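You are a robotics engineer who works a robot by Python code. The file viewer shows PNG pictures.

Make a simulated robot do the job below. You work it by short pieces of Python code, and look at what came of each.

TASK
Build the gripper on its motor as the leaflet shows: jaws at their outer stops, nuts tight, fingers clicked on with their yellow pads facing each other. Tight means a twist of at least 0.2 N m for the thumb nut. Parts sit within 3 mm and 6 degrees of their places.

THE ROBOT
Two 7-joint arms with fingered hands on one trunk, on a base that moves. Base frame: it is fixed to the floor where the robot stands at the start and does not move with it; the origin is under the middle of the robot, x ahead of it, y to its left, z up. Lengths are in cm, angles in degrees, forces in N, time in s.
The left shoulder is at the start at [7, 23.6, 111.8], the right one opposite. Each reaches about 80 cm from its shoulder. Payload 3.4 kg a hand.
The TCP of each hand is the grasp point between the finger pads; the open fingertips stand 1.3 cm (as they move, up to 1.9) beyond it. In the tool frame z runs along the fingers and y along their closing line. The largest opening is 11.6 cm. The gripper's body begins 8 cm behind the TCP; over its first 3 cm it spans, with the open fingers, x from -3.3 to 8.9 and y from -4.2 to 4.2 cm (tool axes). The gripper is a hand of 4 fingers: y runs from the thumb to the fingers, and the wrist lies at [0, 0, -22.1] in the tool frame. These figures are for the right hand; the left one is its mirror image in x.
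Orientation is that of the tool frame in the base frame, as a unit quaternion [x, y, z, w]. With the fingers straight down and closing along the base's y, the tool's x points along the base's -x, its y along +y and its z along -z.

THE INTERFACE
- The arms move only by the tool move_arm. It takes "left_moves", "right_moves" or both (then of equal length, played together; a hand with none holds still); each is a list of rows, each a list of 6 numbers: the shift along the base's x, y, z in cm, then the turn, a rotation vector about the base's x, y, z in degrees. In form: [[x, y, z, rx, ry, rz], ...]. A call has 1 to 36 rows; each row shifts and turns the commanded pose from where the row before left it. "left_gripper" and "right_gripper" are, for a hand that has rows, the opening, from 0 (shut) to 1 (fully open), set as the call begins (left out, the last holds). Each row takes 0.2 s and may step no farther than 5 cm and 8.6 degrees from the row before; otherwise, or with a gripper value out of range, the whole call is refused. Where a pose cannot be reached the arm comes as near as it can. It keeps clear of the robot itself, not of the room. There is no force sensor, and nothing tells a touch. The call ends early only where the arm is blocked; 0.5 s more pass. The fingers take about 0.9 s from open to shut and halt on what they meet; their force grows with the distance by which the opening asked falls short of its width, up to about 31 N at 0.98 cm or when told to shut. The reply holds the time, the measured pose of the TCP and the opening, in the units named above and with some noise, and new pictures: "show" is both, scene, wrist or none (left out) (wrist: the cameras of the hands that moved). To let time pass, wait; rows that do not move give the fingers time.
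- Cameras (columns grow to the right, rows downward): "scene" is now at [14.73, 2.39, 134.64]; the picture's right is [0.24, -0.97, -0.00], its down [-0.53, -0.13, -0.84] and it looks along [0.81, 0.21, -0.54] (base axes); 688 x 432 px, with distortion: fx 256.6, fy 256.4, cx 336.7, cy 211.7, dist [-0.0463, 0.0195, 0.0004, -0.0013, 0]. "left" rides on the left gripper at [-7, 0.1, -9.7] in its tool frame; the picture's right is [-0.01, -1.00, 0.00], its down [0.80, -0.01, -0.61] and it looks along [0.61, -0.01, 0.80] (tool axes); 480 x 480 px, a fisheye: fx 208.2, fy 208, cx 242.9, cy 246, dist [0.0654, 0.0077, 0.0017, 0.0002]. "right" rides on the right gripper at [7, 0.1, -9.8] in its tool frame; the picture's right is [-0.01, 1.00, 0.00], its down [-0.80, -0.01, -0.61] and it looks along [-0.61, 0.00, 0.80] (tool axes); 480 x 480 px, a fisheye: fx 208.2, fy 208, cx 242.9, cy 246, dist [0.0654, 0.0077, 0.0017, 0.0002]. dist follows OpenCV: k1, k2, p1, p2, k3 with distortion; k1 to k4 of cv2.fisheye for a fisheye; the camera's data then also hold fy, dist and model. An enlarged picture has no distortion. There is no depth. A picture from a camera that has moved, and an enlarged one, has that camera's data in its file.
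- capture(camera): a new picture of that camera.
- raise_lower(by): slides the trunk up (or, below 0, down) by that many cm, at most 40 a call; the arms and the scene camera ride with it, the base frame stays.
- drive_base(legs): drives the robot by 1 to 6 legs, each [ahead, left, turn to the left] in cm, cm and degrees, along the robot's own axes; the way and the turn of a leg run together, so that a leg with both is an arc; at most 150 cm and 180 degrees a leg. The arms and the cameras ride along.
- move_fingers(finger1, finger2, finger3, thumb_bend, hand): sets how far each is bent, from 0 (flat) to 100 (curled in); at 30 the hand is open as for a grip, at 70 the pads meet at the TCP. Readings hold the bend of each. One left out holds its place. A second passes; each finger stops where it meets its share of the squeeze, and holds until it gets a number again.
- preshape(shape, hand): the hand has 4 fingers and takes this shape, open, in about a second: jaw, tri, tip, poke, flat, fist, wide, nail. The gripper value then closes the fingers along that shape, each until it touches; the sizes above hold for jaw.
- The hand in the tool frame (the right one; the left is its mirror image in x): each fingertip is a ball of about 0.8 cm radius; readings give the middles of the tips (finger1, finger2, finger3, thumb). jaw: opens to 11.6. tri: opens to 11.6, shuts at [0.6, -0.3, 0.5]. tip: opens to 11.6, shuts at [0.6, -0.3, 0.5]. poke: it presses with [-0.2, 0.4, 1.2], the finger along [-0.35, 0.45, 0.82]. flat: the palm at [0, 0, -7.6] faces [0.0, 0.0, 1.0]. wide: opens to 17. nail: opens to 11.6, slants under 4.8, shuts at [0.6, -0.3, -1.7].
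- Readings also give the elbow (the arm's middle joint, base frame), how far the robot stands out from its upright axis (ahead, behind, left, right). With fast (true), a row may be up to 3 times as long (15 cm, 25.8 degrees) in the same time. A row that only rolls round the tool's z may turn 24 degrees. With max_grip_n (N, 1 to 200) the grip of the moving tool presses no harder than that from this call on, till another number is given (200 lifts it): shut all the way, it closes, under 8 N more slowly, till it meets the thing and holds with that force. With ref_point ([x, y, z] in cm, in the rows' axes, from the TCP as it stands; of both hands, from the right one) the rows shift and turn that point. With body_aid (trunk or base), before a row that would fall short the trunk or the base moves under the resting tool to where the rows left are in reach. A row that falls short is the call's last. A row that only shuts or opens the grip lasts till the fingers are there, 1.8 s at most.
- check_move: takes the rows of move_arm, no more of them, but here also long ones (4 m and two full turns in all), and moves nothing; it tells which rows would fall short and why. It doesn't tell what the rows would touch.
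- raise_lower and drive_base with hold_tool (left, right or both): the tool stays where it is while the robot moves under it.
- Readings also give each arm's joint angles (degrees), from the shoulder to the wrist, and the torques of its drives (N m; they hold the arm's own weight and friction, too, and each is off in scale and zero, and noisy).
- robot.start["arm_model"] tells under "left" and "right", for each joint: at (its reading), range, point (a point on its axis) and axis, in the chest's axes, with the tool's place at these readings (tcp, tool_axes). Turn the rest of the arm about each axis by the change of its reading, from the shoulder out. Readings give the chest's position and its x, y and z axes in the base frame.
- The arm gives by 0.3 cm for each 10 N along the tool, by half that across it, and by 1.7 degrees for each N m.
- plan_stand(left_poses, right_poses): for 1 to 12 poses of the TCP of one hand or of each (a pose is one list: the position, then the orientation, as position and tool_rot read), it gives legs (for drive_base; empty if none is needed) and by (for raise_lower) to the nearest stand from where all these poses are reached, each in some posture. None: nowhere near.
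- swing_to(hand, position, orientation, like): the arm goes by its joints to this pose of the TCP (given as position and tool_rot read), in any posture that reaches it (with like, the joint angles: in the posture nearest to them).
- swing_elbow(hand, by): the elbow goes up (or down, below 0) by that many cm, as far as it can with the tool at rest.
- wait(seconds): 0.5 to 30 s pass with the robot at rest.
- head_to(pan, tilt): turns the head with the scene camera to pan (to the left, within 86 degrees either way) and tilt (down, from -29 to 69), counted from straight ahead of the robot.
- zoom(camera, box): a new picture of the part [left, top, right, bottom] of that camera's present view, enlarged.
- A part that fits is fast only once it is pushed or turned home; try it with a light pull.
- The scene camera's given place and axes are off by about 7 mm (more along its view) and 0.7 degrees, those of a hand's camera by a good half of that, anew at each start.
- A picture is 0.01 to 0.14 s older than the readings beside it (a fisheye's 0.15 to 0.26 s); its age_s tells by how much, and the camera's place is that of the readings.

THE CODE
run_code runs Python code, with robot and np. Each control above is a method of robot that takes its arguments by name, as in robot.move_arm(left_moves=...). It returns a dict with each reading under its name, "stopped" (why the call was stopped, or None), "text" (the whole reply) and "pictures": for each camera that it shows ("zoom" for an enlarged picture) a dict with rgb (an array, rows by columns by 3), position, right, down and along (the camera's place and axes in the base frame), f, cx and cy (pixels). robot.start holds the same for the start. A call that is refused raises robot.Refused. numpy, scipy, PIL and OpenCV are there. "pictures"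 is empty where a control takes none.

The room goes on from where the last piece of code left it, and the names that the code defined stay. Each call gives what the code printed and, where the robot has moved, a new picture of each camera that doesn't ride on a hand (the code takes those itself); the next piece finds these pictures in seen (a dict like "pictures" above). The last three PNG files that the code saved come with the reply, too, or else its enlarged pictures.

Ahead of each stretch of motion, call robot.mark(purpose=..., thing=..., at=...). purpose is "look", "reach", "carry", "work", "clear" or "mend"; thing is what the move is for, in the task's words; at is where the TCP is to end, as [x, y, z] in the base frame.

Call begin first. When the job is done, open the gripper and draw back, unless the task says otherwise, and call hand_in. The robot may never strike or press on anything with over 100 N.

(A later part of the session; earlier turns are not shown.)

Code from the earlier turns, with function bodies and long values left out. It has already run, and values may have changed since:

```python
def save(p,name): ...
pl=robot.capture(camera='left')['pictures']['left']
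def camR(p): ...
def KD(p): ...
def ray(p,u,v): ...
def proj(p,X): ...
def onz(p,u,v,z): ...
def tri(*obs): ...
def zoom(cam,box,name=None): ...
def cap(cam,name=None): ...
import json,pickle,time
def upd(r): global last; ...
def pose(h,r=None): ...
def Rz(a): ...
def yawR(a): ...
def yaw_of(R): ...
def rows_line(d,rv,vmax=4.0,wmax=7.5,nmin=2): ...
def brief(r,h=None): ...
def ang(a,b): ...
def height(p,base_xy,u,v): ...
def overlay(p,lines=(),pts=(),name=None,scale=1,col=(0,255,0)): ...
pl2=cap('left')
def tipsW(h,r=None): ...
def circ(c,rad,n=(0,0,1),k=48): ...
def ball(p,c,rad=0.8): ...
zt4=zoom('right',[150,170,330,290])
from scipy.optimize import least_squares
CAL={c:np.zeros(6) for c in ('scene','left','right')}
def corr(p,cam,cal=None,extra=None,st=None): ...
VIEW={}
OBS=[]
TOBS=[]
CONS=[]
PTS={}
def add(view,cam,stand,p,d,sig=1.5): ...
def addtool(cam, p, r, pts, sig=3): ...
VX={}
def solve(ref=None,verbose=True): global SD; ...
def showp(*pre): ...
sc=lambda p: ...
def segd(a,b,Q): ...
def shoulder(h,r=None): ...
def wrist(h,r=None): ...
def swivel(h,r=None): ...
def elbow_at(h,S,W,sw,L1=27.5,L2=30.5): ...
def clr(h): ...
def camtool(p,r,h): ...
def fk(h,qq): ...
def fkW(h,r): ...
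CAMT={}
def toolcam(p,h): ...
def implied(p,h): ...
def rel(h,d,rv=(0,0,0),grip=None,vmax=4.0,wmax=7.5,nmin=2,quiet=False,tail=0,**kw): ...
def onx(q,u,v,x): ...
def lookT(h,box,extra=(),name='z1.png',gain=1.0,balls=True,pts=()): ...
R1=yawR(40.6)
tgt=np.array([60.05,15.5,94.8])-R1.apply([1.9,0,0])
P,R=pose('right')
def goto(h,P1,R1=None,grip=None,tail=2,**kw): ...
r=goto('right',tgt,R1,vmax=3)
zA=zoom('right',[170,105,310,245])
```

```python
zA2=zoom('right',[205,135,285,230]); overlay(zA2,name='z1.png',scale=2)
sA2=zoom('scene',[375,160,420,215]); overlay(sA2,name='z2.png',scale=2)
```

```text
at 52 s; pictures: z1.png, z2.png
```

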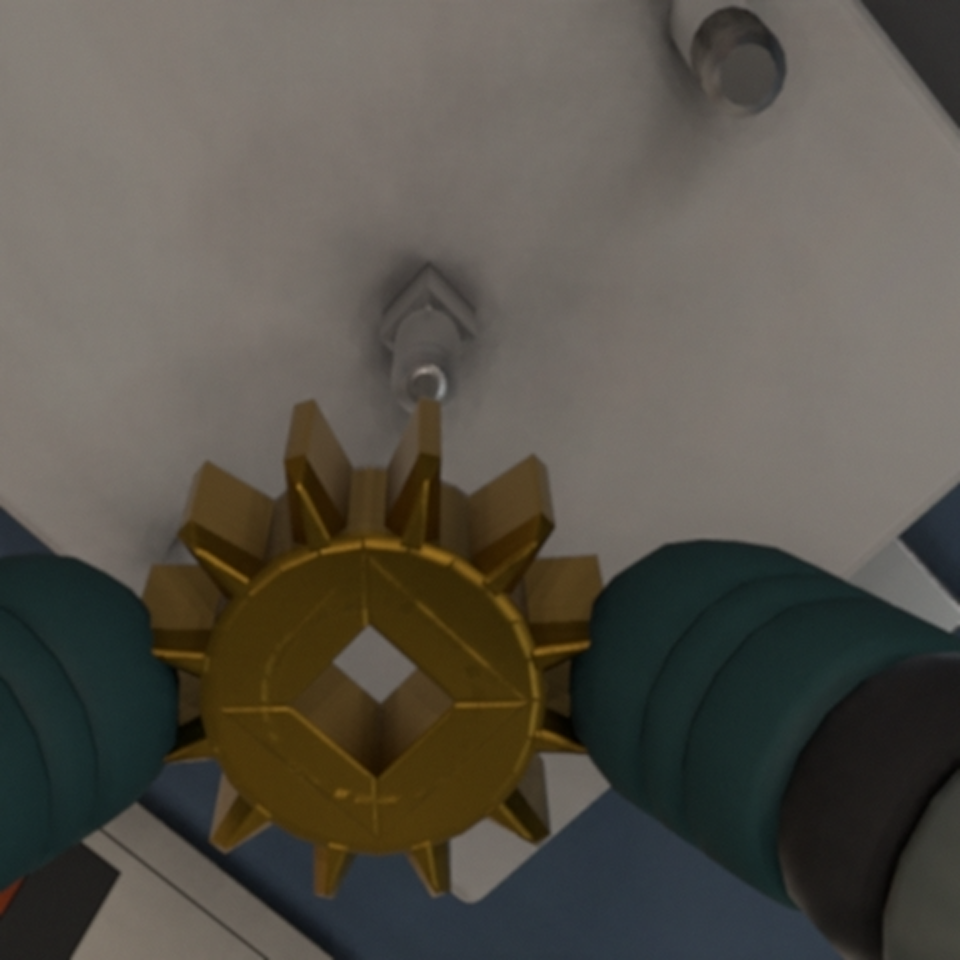

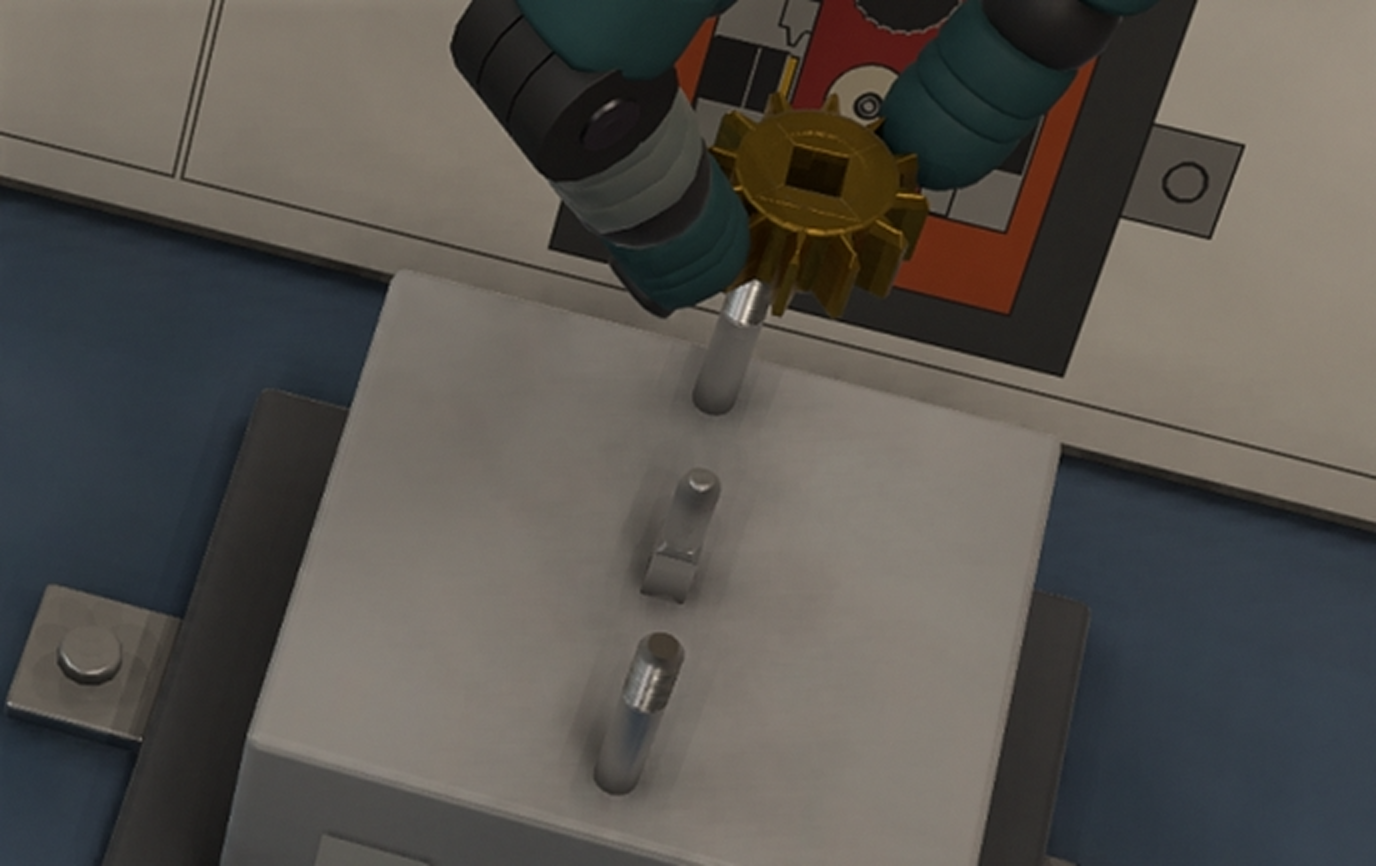

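```python
def rodr(v):
    v=np.radians(v); t=np.linalg.norm(v)
    if t<1e-12: return np.eye(3)
    k=v/t; Kx=np.array([[0,-k[2],k[1]],[k[2],0,-k[0]],[-k[1],k[0],0]]); return np.eye(3)+np.sin(t)*Kx+(1-np.cos(t))*Kx@Kx
def orth(M): u,_,vt=np.linalg.svd(M); return u@vt
CAMT['right']=(CAMT['right'][0],orth(CAMT['right'][1]))
Rl=np.mean([camtool(p_,r_,'left')[1] for p_,r_ in [(pl,robot.start),(pl2,robot.start)]],0); CAMT['left']=(np.array([-7,0.1,-9.7]),orth(Rl)); print(Rl.T)
VSIG={'r4':0.4}
def nrm(pm,u,v):
    o,d=ray(pm,u,v); return np.linalg.solve(camR(pm),d)
def solve(verbose=True,nfev=25):
    names=sorted({o[2] for o in OBS}); views=list(VIEW); cams=['scene','left','right']
    for n in names:
        if n not in PTS:
            oo=[(corr(o[1],VIEW[o[0]][0]),o[3],o[4]) for o in OBS if o[2]==n]
            PTS[n]=tri(*oo)[0] if len({o[0] for o in OBS if o[2]==n})>1 else onz(*oo[0],85)
    ni={n:i for i,n in enumerate(names)}; iv=18; ip=iv+6*len(views)
    G=[]
    for k,v in enumerate(views):
        oo=[o for o in OBS if o[0]==v]; pm=oo[0][1]
        d=np.array([nrm(o[1],o[3],o[4]) for o in oo]); d/=np.linalg.norm(d,axis=1)[:,None]
        e1=np.cross(d,[0,1,0]); e1/=np.linalg.norm(e1,axis=1)[:,None]; e2=np.cross(d,e1)
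        w=np.array([o[1]['f']/o[5] for o in oo])/(d[:,2]**1.5 if pm.get('dist') is None else 1)
        G.append((k,cams.index(VIEW[v][0]),np.array(pm['position']),orth(camR(pm)),np.array([ni[o[2]] for o in oo]),e1*w[:,None],e2*w[:,None],oo))
    TG=[]
    for cam,pm,X,u,v,sig in TOBS:
        d=nrm(pm,u,v); d/=np.linalg.norm(d); e1=np.cross(d,[0,1,0]); e1/=np.linalg.norm(e1); TG.append((cams.index(cam),CAMT[cam],np.array(X),np.array([e1,np.cross(d,e1)])*pm['f']/sig))
    pri=np.concatenate([[.5,.5,.7,.5,.5,.5],[.3,.3,.4,.35,.35,.35],[.3,.3,.4,.35,.35,.35]]+[[VSIG.get(v,0.13)]*3+[0.15]*3 for v in views])
    x0=np.r_[np.concatenate([CAL[c] for c in cams]),np.concatenate([VX.get(v,np.zeros(6)) for v in views]),np.concatenate([PTS[n] for n in names])]
    def res(x,show=False):
        Pn=x[ip:].reshape(-1,3); out=[]; RC=[rodr(x[6*i+3:6*i+6]) for i in range(3)]
        for k,ci,pos,Rm,idx,e1,e2,oo in G:
            c=x[6*ci:6*ci+6]+x[iv+6*k:iv+6*k+6]
            D=(Pn[idx]-(pos+Rm@c[:3]))@(Rm@rodr(c[3:])); D/=np.linalg.norm(D,axis=1)[:,None]
            a=(D*e1).sum(1);b=(D*e2).sum(1); out+=[a,b]
            if show:
                bad={o[2]:round(float(np.hypot(i,j)),1) for o,i,j in zip(oo,a,b) if np.hypot(i,j)>2.2}
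                if bad: print(views[k],bad)
        for ci,(t,Rm),X,E in TG:
            D=(X-(t+Rm@x[6*ci:6*ci+3]))@(Rm@RC[ci]); out.append(E@D/np.linalg.norm(D))
        out.append(x[:ip]/pri)
        Pd={n:Pn[i] for n,i in ni.items()}
        for f in CONS: out.append(np.atleast_1d(f(Pd)))
        return np.concatenate(out)
    s=least_squares(res,x0,loss='soft_l1',f_scale=2.0,x_scale=0.1,max_nfev=nfev); x=s.x
    for i,c in enumerate(cams): CAL[c]=x[6*i:6*i+6].copy()
    for k,v in enumerate(views): VX[v]=x[iv+6*k:iv+6*k+6].copy()
    for n,i in ni.items(): PTS[n]=x[ip+3*i:ip+3*i+3].copy()
    global COV,IDX,SD
    COV=np.linalg.pinv(s.jac.T@s.jac); sd=np.sqrt(np.diag(COV)); IDX={n:ip+3*i for n,i in ni.items()}; SD={n:sd[i:i+3] for n,i in IDX.items()}
    if verbose:
        res(x,True); print('cost',round(s.cost,1),'n',len(s.fun)-len(x))
        for i,c in enumerate(cams): print(c,CAL[c],'+-',sd[6*i:6*i+6])
def diff(a,b):
    i,j=IDX[a],IDX[b]; C=COV[i:i+3,i:i+3]+COV[j:j+3,j:j+3]-COV[i:i+3,j:j+3]-COV[j:j+3,i:i+3]
    print(a,'-',b,PTS[a]-PTS[b],'+-',np.sqrt(np.diag(C))); return PTS[a]-PTS[b]
def add2(view,cam,p,d,sig=1.0): add(view,cam,0,p,{k:(u/2-0.25,v/2-0.25) for k,(u,v) in d.items()},sig)
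def vc(p,view): return corr(p,VIEW[view][0],extra=VX[view])
# fingertips, in the tool frame
TOBS=[]
pm={k:v for k,v in zt4.items() if k!='rgb'}
for t,u,v in [((1.9,-3.27,0.45),152,345),((1.9,3.27,0.45),767,340),((-1.9,-3.27,0.45),212,615),((-1.9,3.27,0.45),720,612)]: TOBS.append(('right',pm,t,u/2,v/2,3))
OBS=[(o[:5]+(4,) if o[2][0]=='m' else o) for o in OBS]
add2('rA','right',zA2,dict(shaft=(426,384),studN=(748,73),pinA=(373.8,707)))
add2('rA','right',zA,dict(mBR=(36,432),mFL=(922,479),mBL=(511,842)),sig=2.5)
add2('sA','scene',sA2,dict(shaft=(701,480),studN=(661,646),pinA=(817.5,171)))
add2('sA','scene',sA2,dict(mBL=(398,268),mBR=(1062,437),mFL=(250,742)),sig=3)
CONS.append(lambda P:np.r_[(P['studN'][:2]+P['studF'][:2])/2-P['shaft'][:2],P['studN'][2]-P['studF'][2]]/0.02)
CONS.append(lambda P:((P['mFL']+P['mBR']+P['mFR']+P['mBL'])[:2]/4-P['shaft'][:2])/0.04)
t0=time.time(); solve(); print(time.time()-t0); showp('s','m','pinA'); d=diff('shaft','pinA'); print(ang(PTS['studN'],PTS['studF']))
q=vc(zA2,'rA'); print('pinion tool',implied(zA2,'right'), VX['rA'])
sq=[onz(q,u/2-.25,v/2-.25,PTS['pinA'][2]) for u,v in [(370,625),(455,705),(377,778),(290,709)]]; print([ang(sq[i],sq[(i+1)%4]) for i in range(4)],ang(sq[0],sq[2]),ang(sq[1],sq[3]))
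o,dd=ray(q,381/2-.25,702/2-.25); print('bottom far corner',height(q,sq[2],381/2-.25,702/2-.25),sq[2])
```

```text
[[-0.008 -1.    -0.   ]
 [ 0.794 -0.006 -0.608]
 [ 0.608 -0.005  0.794]]
cost 9.5 n 94
scene [-0.006  0.148 -0.517 -0.149  0.081  0.264] +- [0.279 0.286 0.3   0.244 0.245 0.221]
left [-0.028  0.062  0.11  -0.056 -0.004  0.025] +- [0.21  0.225 0.238 0.33  0.331 0.316]
right [0.343 0.272 0.407 0.11  0.115 0.073] +- [0.069 0.067 0.116 0.261 0.262 0.235]
2.268174886703491
mBL [64.657 20.129 85.901] +- [0.183 0.155 0.23 ]
mBR [63.871 10.594 85.9  ] +- [0.178 0.13  0.229]
mFL [56.134 20.745 85.901] +- [0.15  0.153 0.229]
mFR [55.42  11.191 85.897] +- [0.164 0.142 0.229]
pinA [60.196 15.516 94.285] +- [0.156 0.127 0.216]
shaft [60.022 15.665 88.311] +- [0.15  0.129 0.216]
studF [63.326 15.408 89.052] +- [0.168 0.133 0.209]
studN [56.718 15.923 89.051] +- [0.138 0.129 0.208]
shaft - pinA [-0.174  0.149 -5.974] +- [0.063 0.031 0.103]
(-4.5, 6.63)
pinion tool (array([61.571, 16.854, 94.597]), Rotation.from_matrix(array([[-0.76 , -0.65 , -0.   ],
                            [-0.65 ,  0.76 ,  0.002],
                            [-0.001,  0.002, -1.   ]]))) [-0.048 -0.068  0.01   0.08  -0.033 -0.027]
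[(84.5, 0.67), (-4.7, 0.64), (-92.0, 0.65), (177.0, 0.69)] (40.9, 0.94) (-48.5, 0.94)
bottom far corner [60.536 15.801 93.271] [60.532 15.807 94.285]
at 52 s; pictures: none, as the robot has not moved
```

```python
r=rel('right',[-0.174,0.149,-4.55],[0,0,-0.6],vmax=1.2,tail=3)
zB=zoom('right',[205,135,305,235]); overlay(zB,name='z1.png',scale=2)
sB=zoom('scene',[375,160,420,215]); overlay(sB,name='z2.png',scale=2)
```

```text
t=54.5 stopped=None
right: P=[61.43 16.93 90.19] yaw=40.1 zaxis=[ 0.  0. -1.] w=1.69 q=[82.0, 17.8, -78.9, 89.1, 82.1, -98.4, -59.7] elbow=[48.6, -10.47, 108.43]
   tips=[[1.87, 1.79, 0.46], [-1.91, 0.38, 0.19], [-1.81, -0.84, 0.42], [1.82, -1.97, 0.39]] bend=[63.0, 72.0, 70.0, 61.0] tq=[12.51, 0.44, 6.24, 0.87, 0.09, -0.1, 0.12]
base=[14.63, 18.51, 0.5] chest=[14.62, 18.49, 111.63]
at 55 s; pictures: scene, z1.png, z2.png
```

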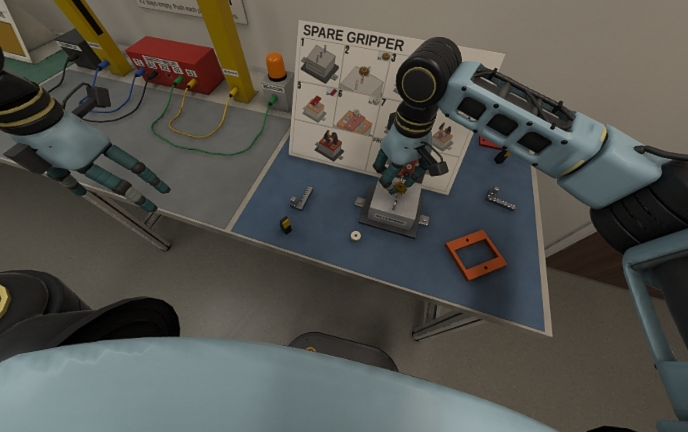

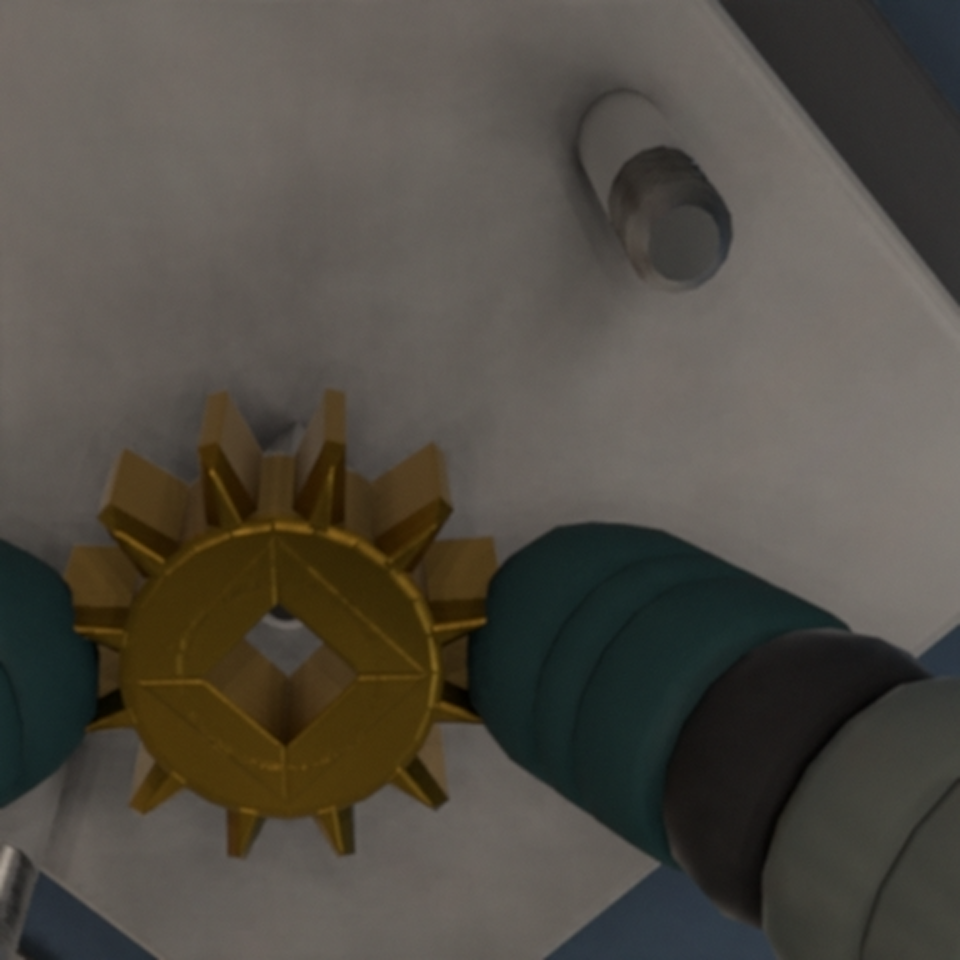

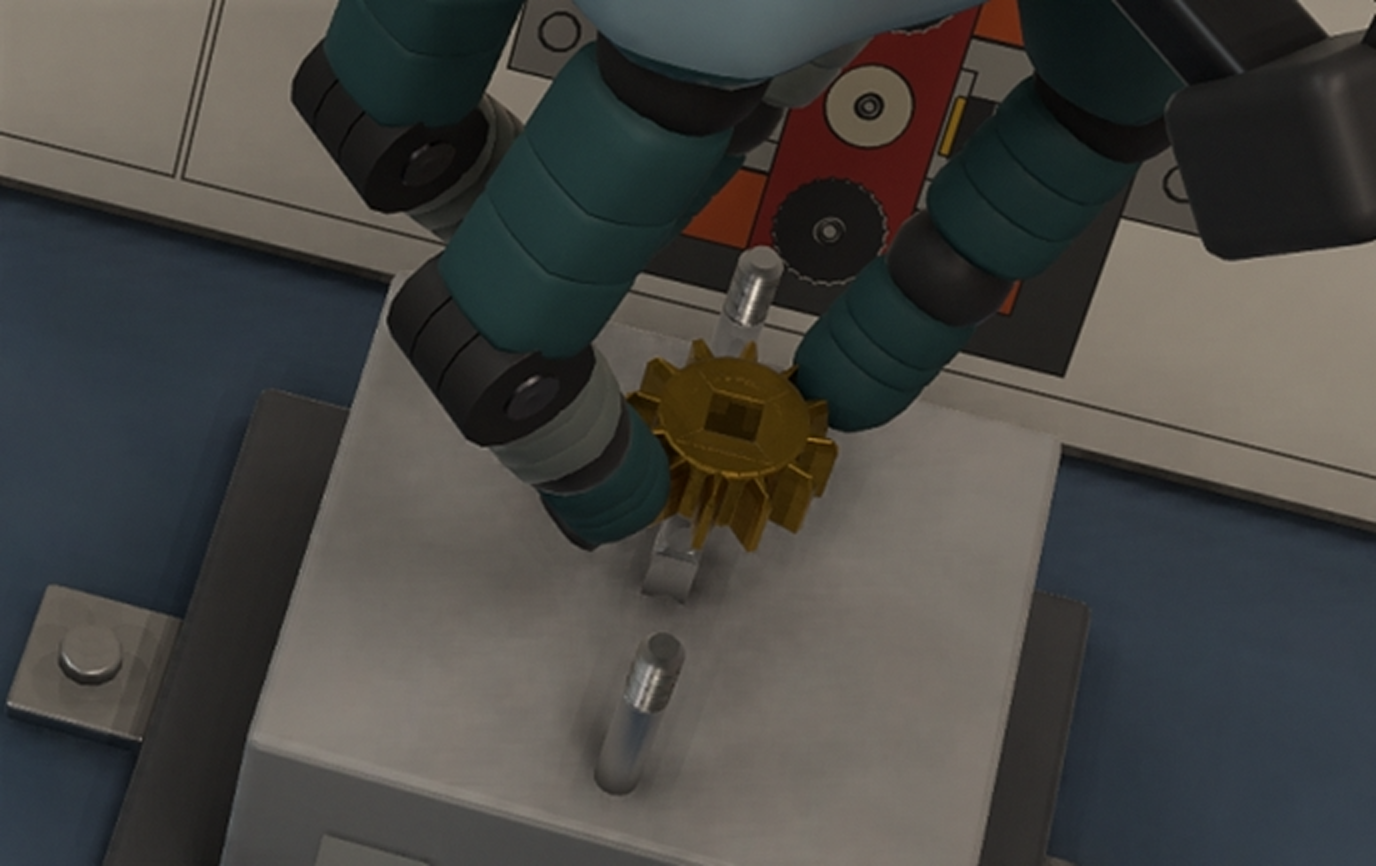

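```python
add2('rB','right',zB,dict(studN=(686,243),pinB=(282,679.5)))
add2('rB','right',zB,dict(shaft=(287,600)),sig=3)
add2('sB','scene',sB,dict(shaft=(701,480),studN=(661,646),studF=(762,262),pinB=(733,416.7)))
add2('sA','scene',sA2,dict(studF=(762,262)))
# the held pinion is at one place in the tool frame: same distance from the camera
solve(); d=diff('shaft','pinB')
for v,n,z in (('rA','pinA',zA2),('rB','pinB',zB)):
    q=vc(z,v); print(np.linalg.norm(PTS[n]-q['position']))
```

```text
cost 10.6 n 107
scene [ 0.037  0.169 -0.526 -0.118  0.073  0.278] +- [0.262 0.269 0.287 0.241 0.242 0.214]
left [ 0.013  0.073  0.109 -0.06   0.001  0.053] +- [0.202 0.221 0.231 0.33  0.331 0.316]
right [0.345 0.277 0.415 0.135 0.109 0.097] +- [0.069 0.066 0.115 0.258 0.259 0.23 ]
shaft - pinB [ 0.145  0.094 -1.589] +- [0.056 0.023 0.084]
10.891940626866864
10.708735519106112
at 55 s; pictures: none, as the robot has not moved
```

```python
import inspect
def solve(verbose=True,nfev=25):
    names=sorted({o[2] for o in OBS}); views=list(VIEW); cams=['scene','left','right']
    for n in names:
        if n not in PTS:
            oo=[(corr(o[1],VIEW[o[0]][0]),o[3],o[4]) for o in OBS if o[2]==n]
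            PTS[n]=tri(*oo)[0] if len({o[0] for o in OBS if o[2]==n})>1 else onz(*oo[0],85)
    ni={n:i for i,n in enumerate(names)}; iv=18; ip=iv+6*len(views)
    G=[]
    for k,v in enumerate(views):
        oo=[o for o in OBS if o[0]==v]; pm=oo[0][1]
        d=np.array([nrm(o[1],o[3],o[4]) for o in oo]); d/=np.linalg.norm(d,axis=1)[:,None]
        e1=np.cross(d,[0,1,0]); e1/=np.linalg.norm(e1,axis=1)[:,None]; e2=np.cross(d,e1)
        w=np.array([o[1]['f']/o[5] for o in oo])/(d[:,2]**1.5 if pm.get('dist') is None else 1)
        G.append((k,cams.index(VIEW[v][0]),np.array(pm['position']),orth(camR(pm)),np.array([ni[o[2]] for o in oo]),e1*w[:,None],e2*w[:,None],oo))
    TG=[]
    for cam,pm,X,u,v,sig in TOBS:
        d=nrm(pm,u,v); d/=np.linalg.norm(d); e1=np.cross(d,[0,1,0]); e1/=np.linalg.norm(e1); TG.append((cams.index(cam),CAMT[cam],np.array(X),np.array([e1,np.cross(d,e1)])*pm['f']/sig))
    pri=np.concatenate([[.5,.5,.7,.5,.5,.5],[.3,.3,.4,.35,.35,.35],[.3,.3,.4,.35,.35,.35]]+[[VSIG.get(v,0.13)]*3+[0.15]*3 for v in views])
    x0=np.r_[np.concatenate([CAL[c] for c in cams]),np.concatenate([VX.get(v,np.zeros(6)) for v in views]),np.concatenate([PTS[n] for n in names])]
    def res(x,show=False):
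        Pn=x[ip:].reshape(-1,3); out=[]; RC=[rodr(x[6*i+3:6*i+6]) for i in range(3)]
        Pd={n:Pn[i] for n,i in ni.items()}
        for k,ci,pos,Rm,idx,e1,e2,oo in G:
            c=x[6*ci:6*ci+6]+x[iv+6*k:iv+6*k+6]; o_=pos+Rm@c[:3]; Pd['@'+views[k]]=o_
            D=(Pn[idx]-o_)@(Rm@rodr(c[3:])); D/=np.linalg.norm(D,axis=1)[:,None]
            a=(D*e1).sum(1);b=(D*e2).sum(1); out+=[a,b]
            if show:
                bad={o[2]:round(float(np.hypot(i,j)),1) for o,i,j in zip(oo,a,b) if np.hypot(i,j)>2.2}
                if bad: print(views[k],bad)
        for ci,(t,Rm),X,E in TG:
            D=(X-(t+Rm@x[6*ci:6*ci+3]))@(Rm@RC[ci]); out.append(E@D/np.linalg.norm(D))
        out.append(x[:ip]/pri)
        for f in CONS: out.append(np.atleast_1d(f(Pd)))
        return np.concatenate(out)
    s=least_squares(res,x0,loss='soft_l1',f_scale=2.0,x_scale=0.1,max_nfev=nfev); x=s.x
    for i,c in enumerate(cams): CAL[c]=x[6*i:6*i+6].copy()
    for k,v in enumerate(views): VX[v]=x[iv+6*k:iv+6*k+6].copy()
    for n,i in ni.items(): PTS[n]=x[ip+3*i:ip+3*i+3].copy()
    global COV,IDX,SD
    COV=np.linalg.pinv(s.jac.T@s.jac); sd=np.sqrt(np.diag(COV)); IDX={n:ip+3*i for n,i in ni.items()}; SD={n:sd[i:i+3] for n,i in IDX.items()}
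    if verbose:
        res(x,True); print('cost',round(s.cost,1),'n',len(s.fun)-len(x))
        for i,c in enumerate(cams): print(c,CAL[c],'+-',sd[6*i:6*i+6])
nn=np.linalg.norm
CONS.append(lambda P:(nn(P['pinA']-P['@rA'])-nn(P['pinB']-P['@rB']))/0.01)
solve(); diff('shaft','pinA'); d=diff('shaft','pinB'); showp('s')
q=vc(zB,'rB'); print(nn(PTS['pinB']-q['position']))
S=PTS['shaft']; mz=PTS['mFL'][2]
def sqr(c,a,yaw,b=None):
    b=a if b is None else b
    return np.array(c)+Rz(yaw).apply([[a,b,0],[-a,b,0],[-a,-b,0],[a,-b,0],[a,b,0]])
N=PTS['studN']
overlay(q,[circ(S,0.13),circ(S-[0,0,.2],0.25),sqr([S[0],S[1],mz],0.3,-4.5),circ([N[0],N[1],mz],0.3),circ(N,0.2)],name='z1.png',scale=2)
```

```text
cost 11.1 n 108
scene [ 0.06   0.164 -0.564 -0.135  0.039  0.28 ] +- [0.261 0.27  0.285 0.24  0.239 0.214]
left [ 0.008  0.067  0.116 -0.061 -0.003  0.048] +- [0.202 0.221 0.231 0.33  0.331 0.316]
right [0.353 0.279 0.416 0.146 0.074 0.081] +- [0.068 0.066 0.115 0.258 0.255 0.229]
shaft - pinA [-0.148  0.156 -6.007] +- [0.055 0.029 0.09 ]
shaft - pinB [ 0.11   0.088 -1.547] +- [0.042 0.022 0.071]
shaft [59.99  15.63  88.358] +- [0.118 0.105 0.188]
studF [63.263 15.36  89.071] +- [0.132 0.107 0.183]
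studN [56.705 15.89  89.072] +- [0.108 0.106 0.182]
10.825297205076883
at 55 s; pictures: z1.png
```

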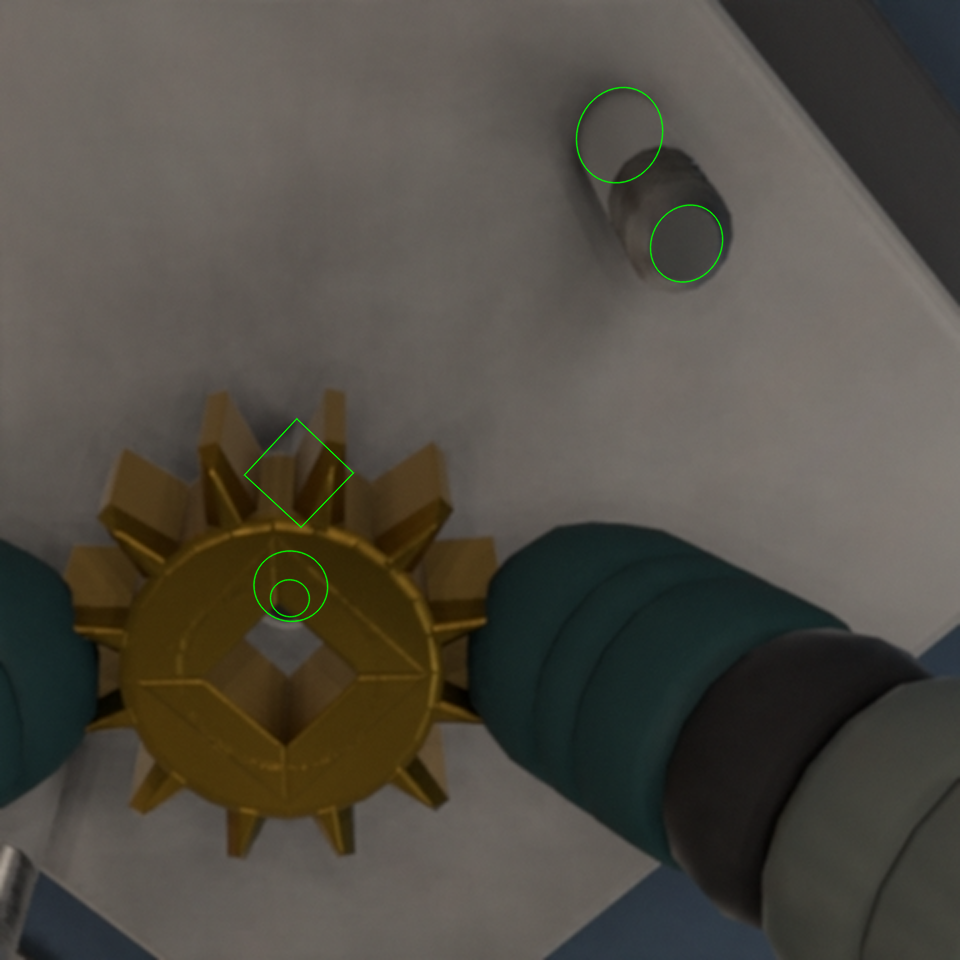

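```python
def rows(h,rr,grip=None,tail=2,quiet=False,**kw):
    rr=[list(map(float,list(x)+[0]*(6-len(x)))) for x in rr]+[[0]*6]*tail
    a={h+'_moves':rr}
    if grip is not None: a[h+'_gripper']=float(grip)
    r=upd(robot.move_arm(**a,**kw))
    if not quiet: brief(r,h)
    if r['stopped']: print(r['text'])
    return r
r=rows('right',[[0.11,0.09,-0.15],[0,0,-0.15],[0,0,-0.25],[0,0,-0.25],[0,0,-0.25],[0,0,-0.25],[0,0,-0.2]])
zC=zoom('right',[205,135,305,235]); overlay(zC,name='z1.png',scale=2)
sC=zoom('scene',[375,160,420,215],'z2.png')
```

```text
t=56.4 stopped=None
right: P=[61.56 16.98 88.83] yaw=40.1 zaxis=[ 0.  0. -1.] w=1.69 q=[80.8, 17.5, -79.8, 88.2, 80.8, -97.0, -60.3] elbow=[48.04, -10.73, 107.75]
   tips=[[1.87, 1.79, 0.46], [-1.91, 0.38, 0.19], [-1.81, -0.84, 0.42], [1.82, -1.97, 0.39]] bend=[63.0, 72.0, 70.0, 61.0] tq=[11.89, 0.54, 5.99, 0.91, -0.16, 0.03, 0.14]
base=[14.63, 18.51, 0.5] chest=[14.6, 18.49, 111.63]
at 56 s; pictures: scene, z1.png, z2.png
```

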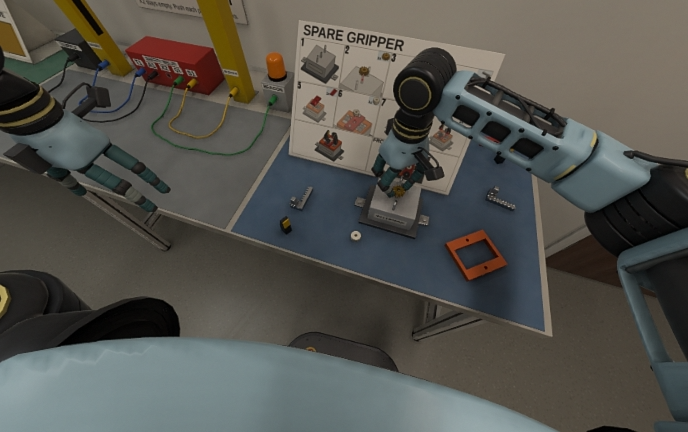

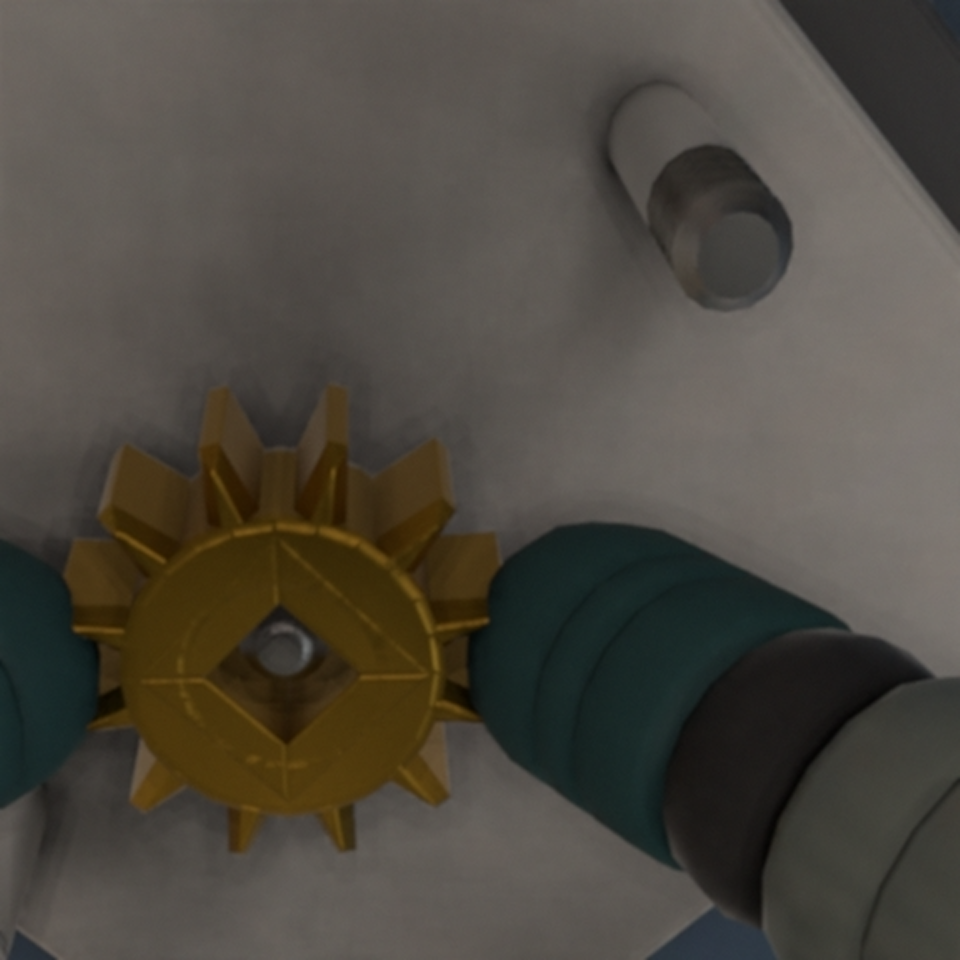

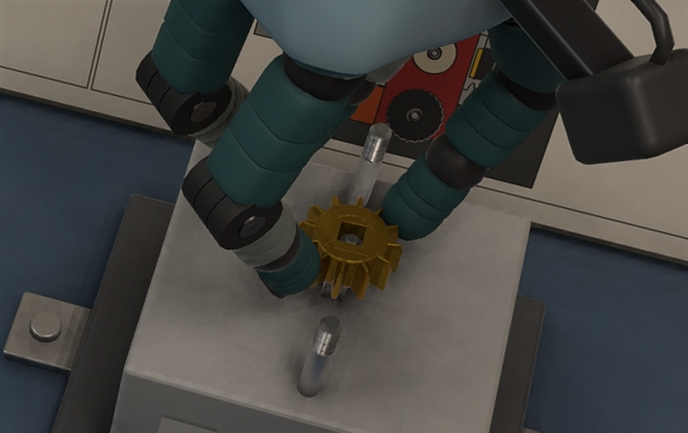

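```python
robot.mark(purpose="work",thing="pinion onto the shaft's square",at=[61.5,16.9,87.2])
r=rows('right',[[-0.05,-0.04,-0.15]]+[[0,0,-0.2]]*7)
zC=zoom('right',[205,135,305,235]); overlay(zC,name='z1.png',scale=2)
sC=zoom('scene',[375,160,420,215],'z2.png')
```

```text
t=58.5 stopped=None
right: P=[61.51 16.97 87.24] yaw=40.1 zaxis=[-0.001  0.002 -1.   ] w=1.67 q=[79.7, 17.6, -81.5, 87.9, 80.1, -94.9, -60.5] elbow=[48.22, -10.39, 107.56]
   tips=[[1.95, 1.8, 0.35], [-1.91, 0.38, 0.19], [-1.81, -0.84, 0.42], [1.82, -1.97, 0.39]] bend=[63.0, 72.0, 70.0, 61.0] tq=[10.37, -0.04, 3.87, 0.39, -0.21, -0.03, 0.13]
base=[14.63, 18.51, 0.5] chest=[14.56, 18.66, 111.81]
at 59 s; pictures: scene, z1.png, z2.png
```

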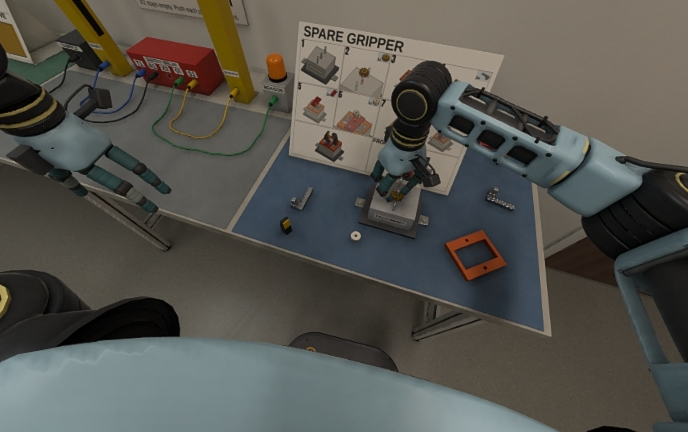

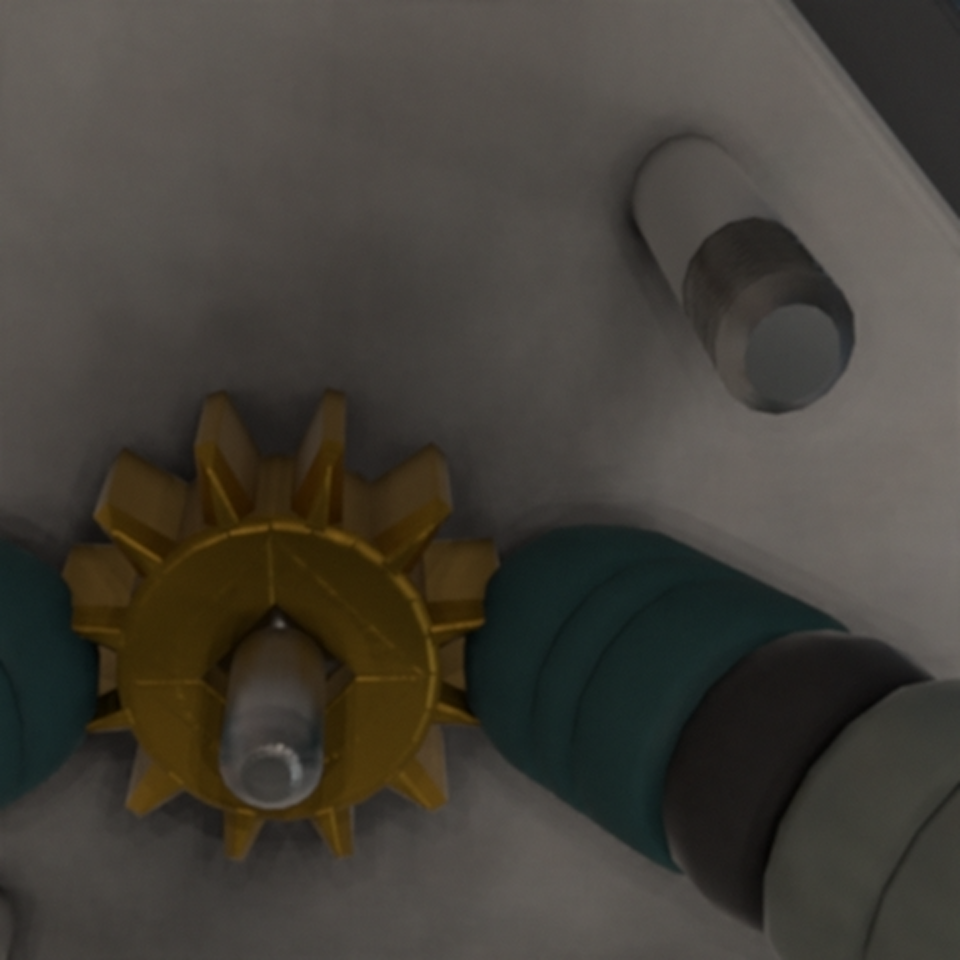

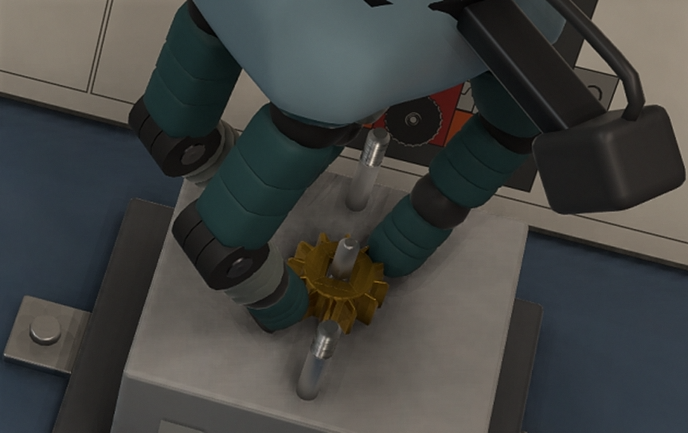

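```python
robot.mark(purpose="clear",thing="pinion",at=[61.5,16.9,93])
r=rows('right',[[0,0,0.03],[0,0,0.03],[0,0,0],[0,0,0.4],[0,0,1.0],[0,0,1.5],[0,0,1.5],[0,0,1.0]],grip=0.31,tail=2)
zC=zoom('right',[175,105,315,245]); overlay(zC,name='z1.png',scale=2)
sF=zoom('scene',[435,222,515,288]); overlay(sF,name='z2.png',scale=2)
```

```text
t=61.3 stopped=None
right: P=[61.55 17.01 92.74] yaw=40.1 zaxis=[ 0.  0. -1.] w=3.63 q=[84.1, 17.2, -77.4, 88.4, 83.9, -100.5, -59.7] elbow=[48.49, -10.4, 109.67]
   tips=[[1.92, 2.59, 0.41], [-1.9, 2.57, 0.46], [-1.84, -2.51, 0.48], [1.78, -2.54, 0.49]] bend=[58.0, 58.0, 58.0, 57.0] tq=[12.6, 0.57, 5.98, 0.78, 0.12, -0.14, 0.12]
base=[14.63, 18.51, 0.5] chest=[14.53, 18.47, 111.84]
at 61 s; pictures: scene, z1.png, z2.png
```

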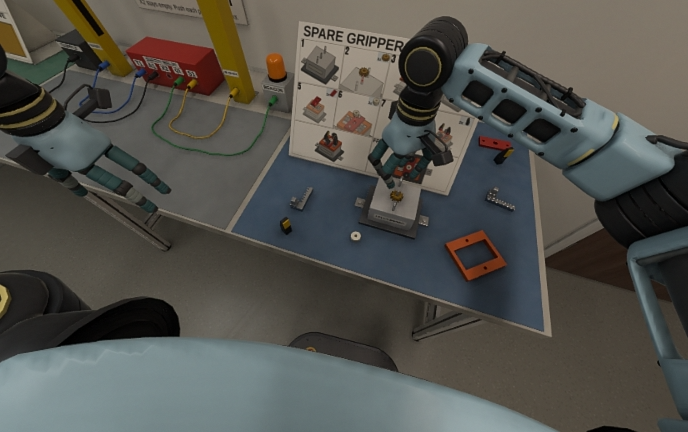

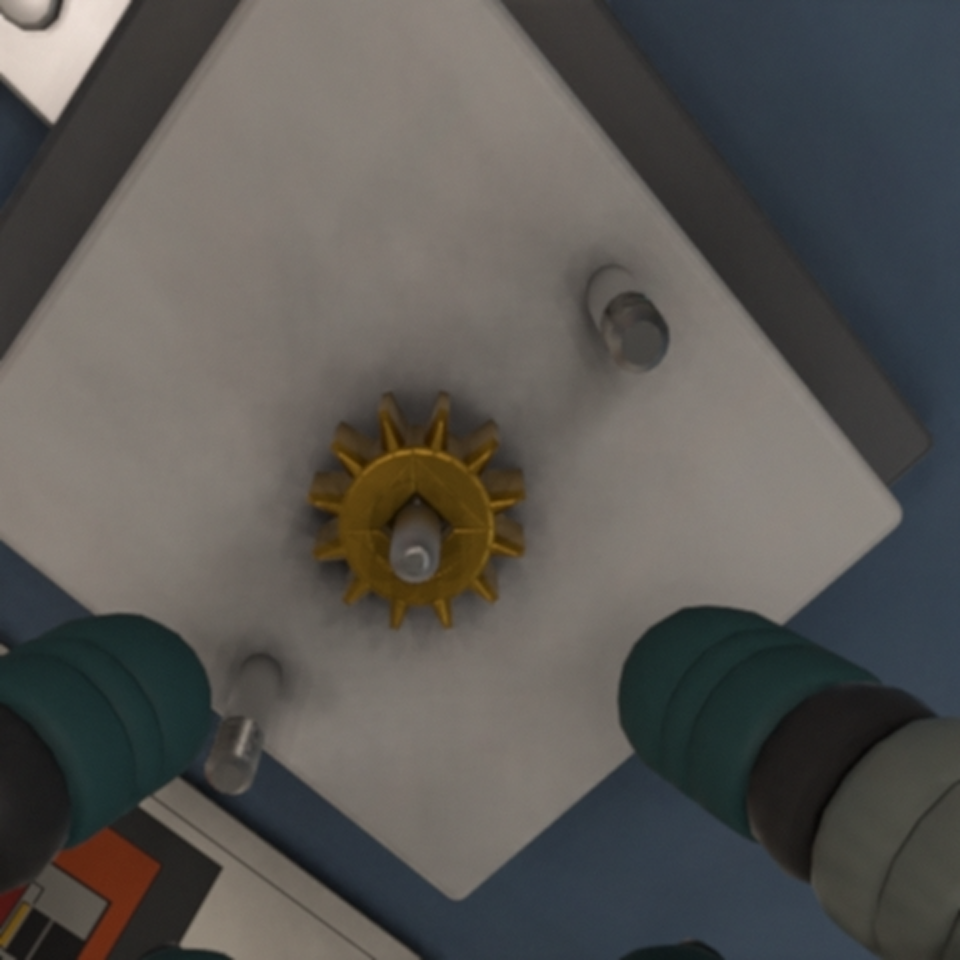

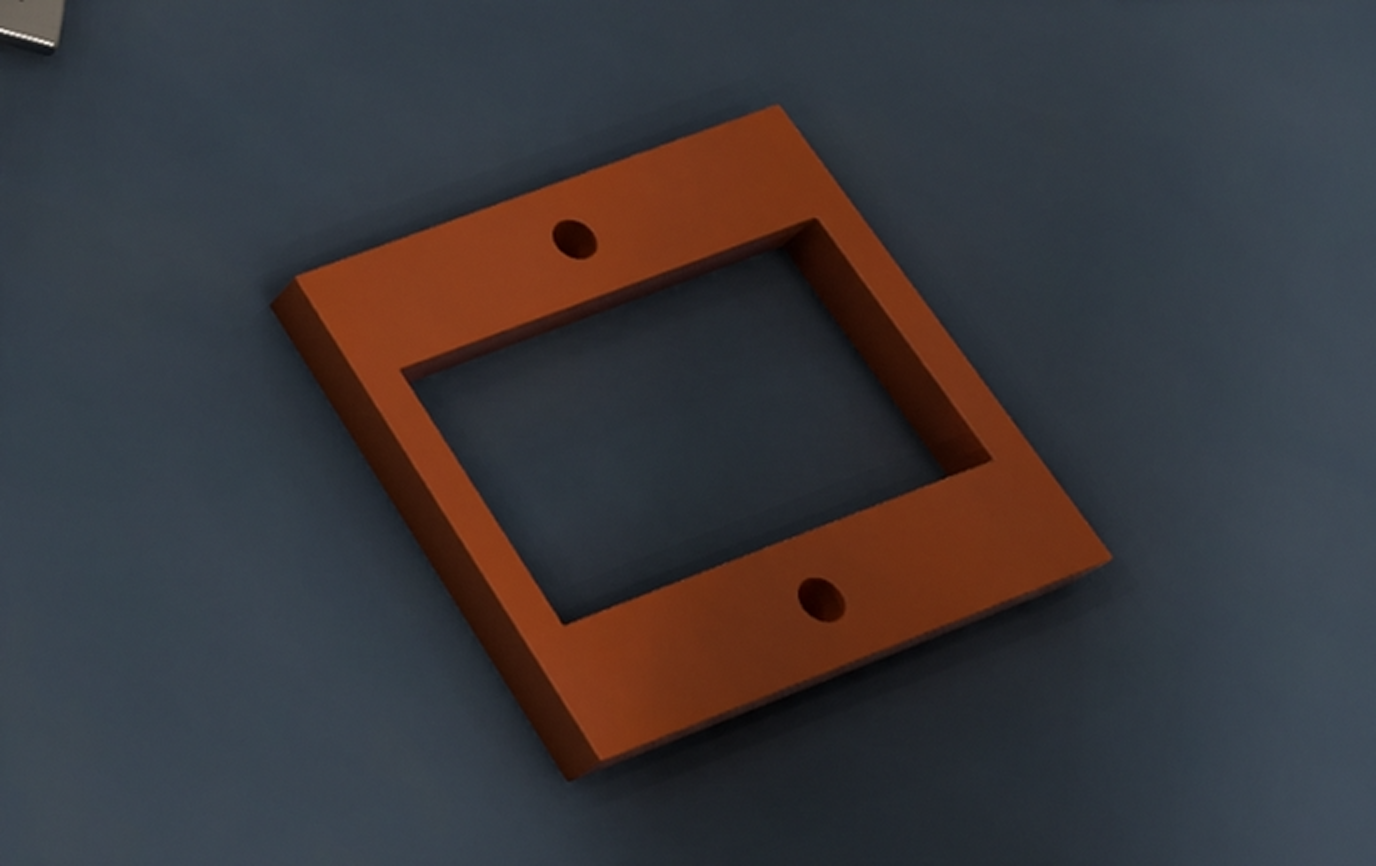

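```python
add2('rC','right',zC,dict(studN=(641,344),shaft=(414,561),studF=(230,777)))
add2('rC','right',zC,dict(mFL=(906,515),mBL=(457,903)),sig=2.5)
solve(verbose=False)
def P2(q,u,v,z): return onz(q,u/2-.25,v/2-.25,z)
q=corr(sF,'scene')
b=P2(q,571,782,79.9); print('thick',height(q,b,601/2,761/2)-b)
c=[P2(q,*k,81.0) for k in [(297,276),(779,105),(1112,557),(601,761)]]; print(np.array(c),[ang(c[i],c[(i+1)%4]) for i in range(4)],np.mean(c,0))
w=[P2(q,*k,81.0) for k in [(401,369),(818,218),(992,460),(565,624)]]; print([ang(w[i],w[(i+1)%4]) for i in range(4)],np.mean(w,0))
hh=[P2(q,*k,81.0) for k in [(822,600),(575,239)]]; print(hh,ang(*hh))
FC=np.mean(c,0); FY=ang(*hh)[0]
robot.mark(purpose="reach",thing="frame",at=[FC[0],FC[1],81.4])
P,R=pose('right')
a=rows_line([FC[0]-P[0],FC[1]-P[1],0],[0,0,FY-yaw_of(R)],vmax=3.5)
n=len(a); wz=np.clip(np.linspace(-0.6,1,n),0,None); wz[-1]*=0.5; wz/=wz.sum()
for i in range(n): a[i][2]=(85.5-P[2])*wz[i]
print(np.round(np.cumsum(a,0)[:,:3]+P,1))
r=rows('right',a,grip=1.0)
zF=zoom('right',[120,70,360,310]); overlay(zF,name='z1.png',scale=2)
```

```text
thick [0.003 0.002 1.082]
[[54.347  3.088 81.   ]
 [59.643 -4.851 81.   ]
 [52.508 -9.577 81.   ]
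 [47.154 -1.644 81.   ]] [(-56.3, 9.54), (-146.5, 8.56), (124.0, 9.57), (33.3, 8.61)] [53.413 -3.246 81.   ]
[(-56.3, 8.14), (-146.9, 4.55), (123.8, 8.09), (33.7, 4.57)] [53.411 -3.249 81.   ]
[array([50.65 , -5.076, 81.   ]), array([56.175, -1.412, 81.   ])] (33.6, 6.63)
[[61.  15.7 92.7]
 [60.  13.2 92.7]
 [58.8 10.  92.7]
 [57.5  6.9 92.5]
 [56.2  3.7 91.4]
 [54.9  0.6 89.7]
 [53.9 -2.  87.1]
 [53.4 -3.2 85.5]]
t=63.4 stopped=None
right: P=[53.02 -3.28 85.06] yaw=33.8 zaxis=[ 0.004 -0.001 -1.   ] w=11.5 q=[69.1, 64.1, -76.7, 125.6, 79.1, -90.5, -63.0] elbow=[35.57, -28.43, 107.53]
   tips=[[1.93, 6.63, 0.52], [-1.84, 6.59, 0.51], [-1.92, -6.58, 0.51], [1.8, -6.58, 0.29]] bend=[30.0, 30.0, 30.0, 31.0] tq=[7.81, 2.31, 5.42, 0.97, 0.07, -0.06, 0.11]
base=[14.63, 18.51, 0.5] chest=[14.57, 18.38, 112.1]
at 63 s; pictures: scene, z1.png
```

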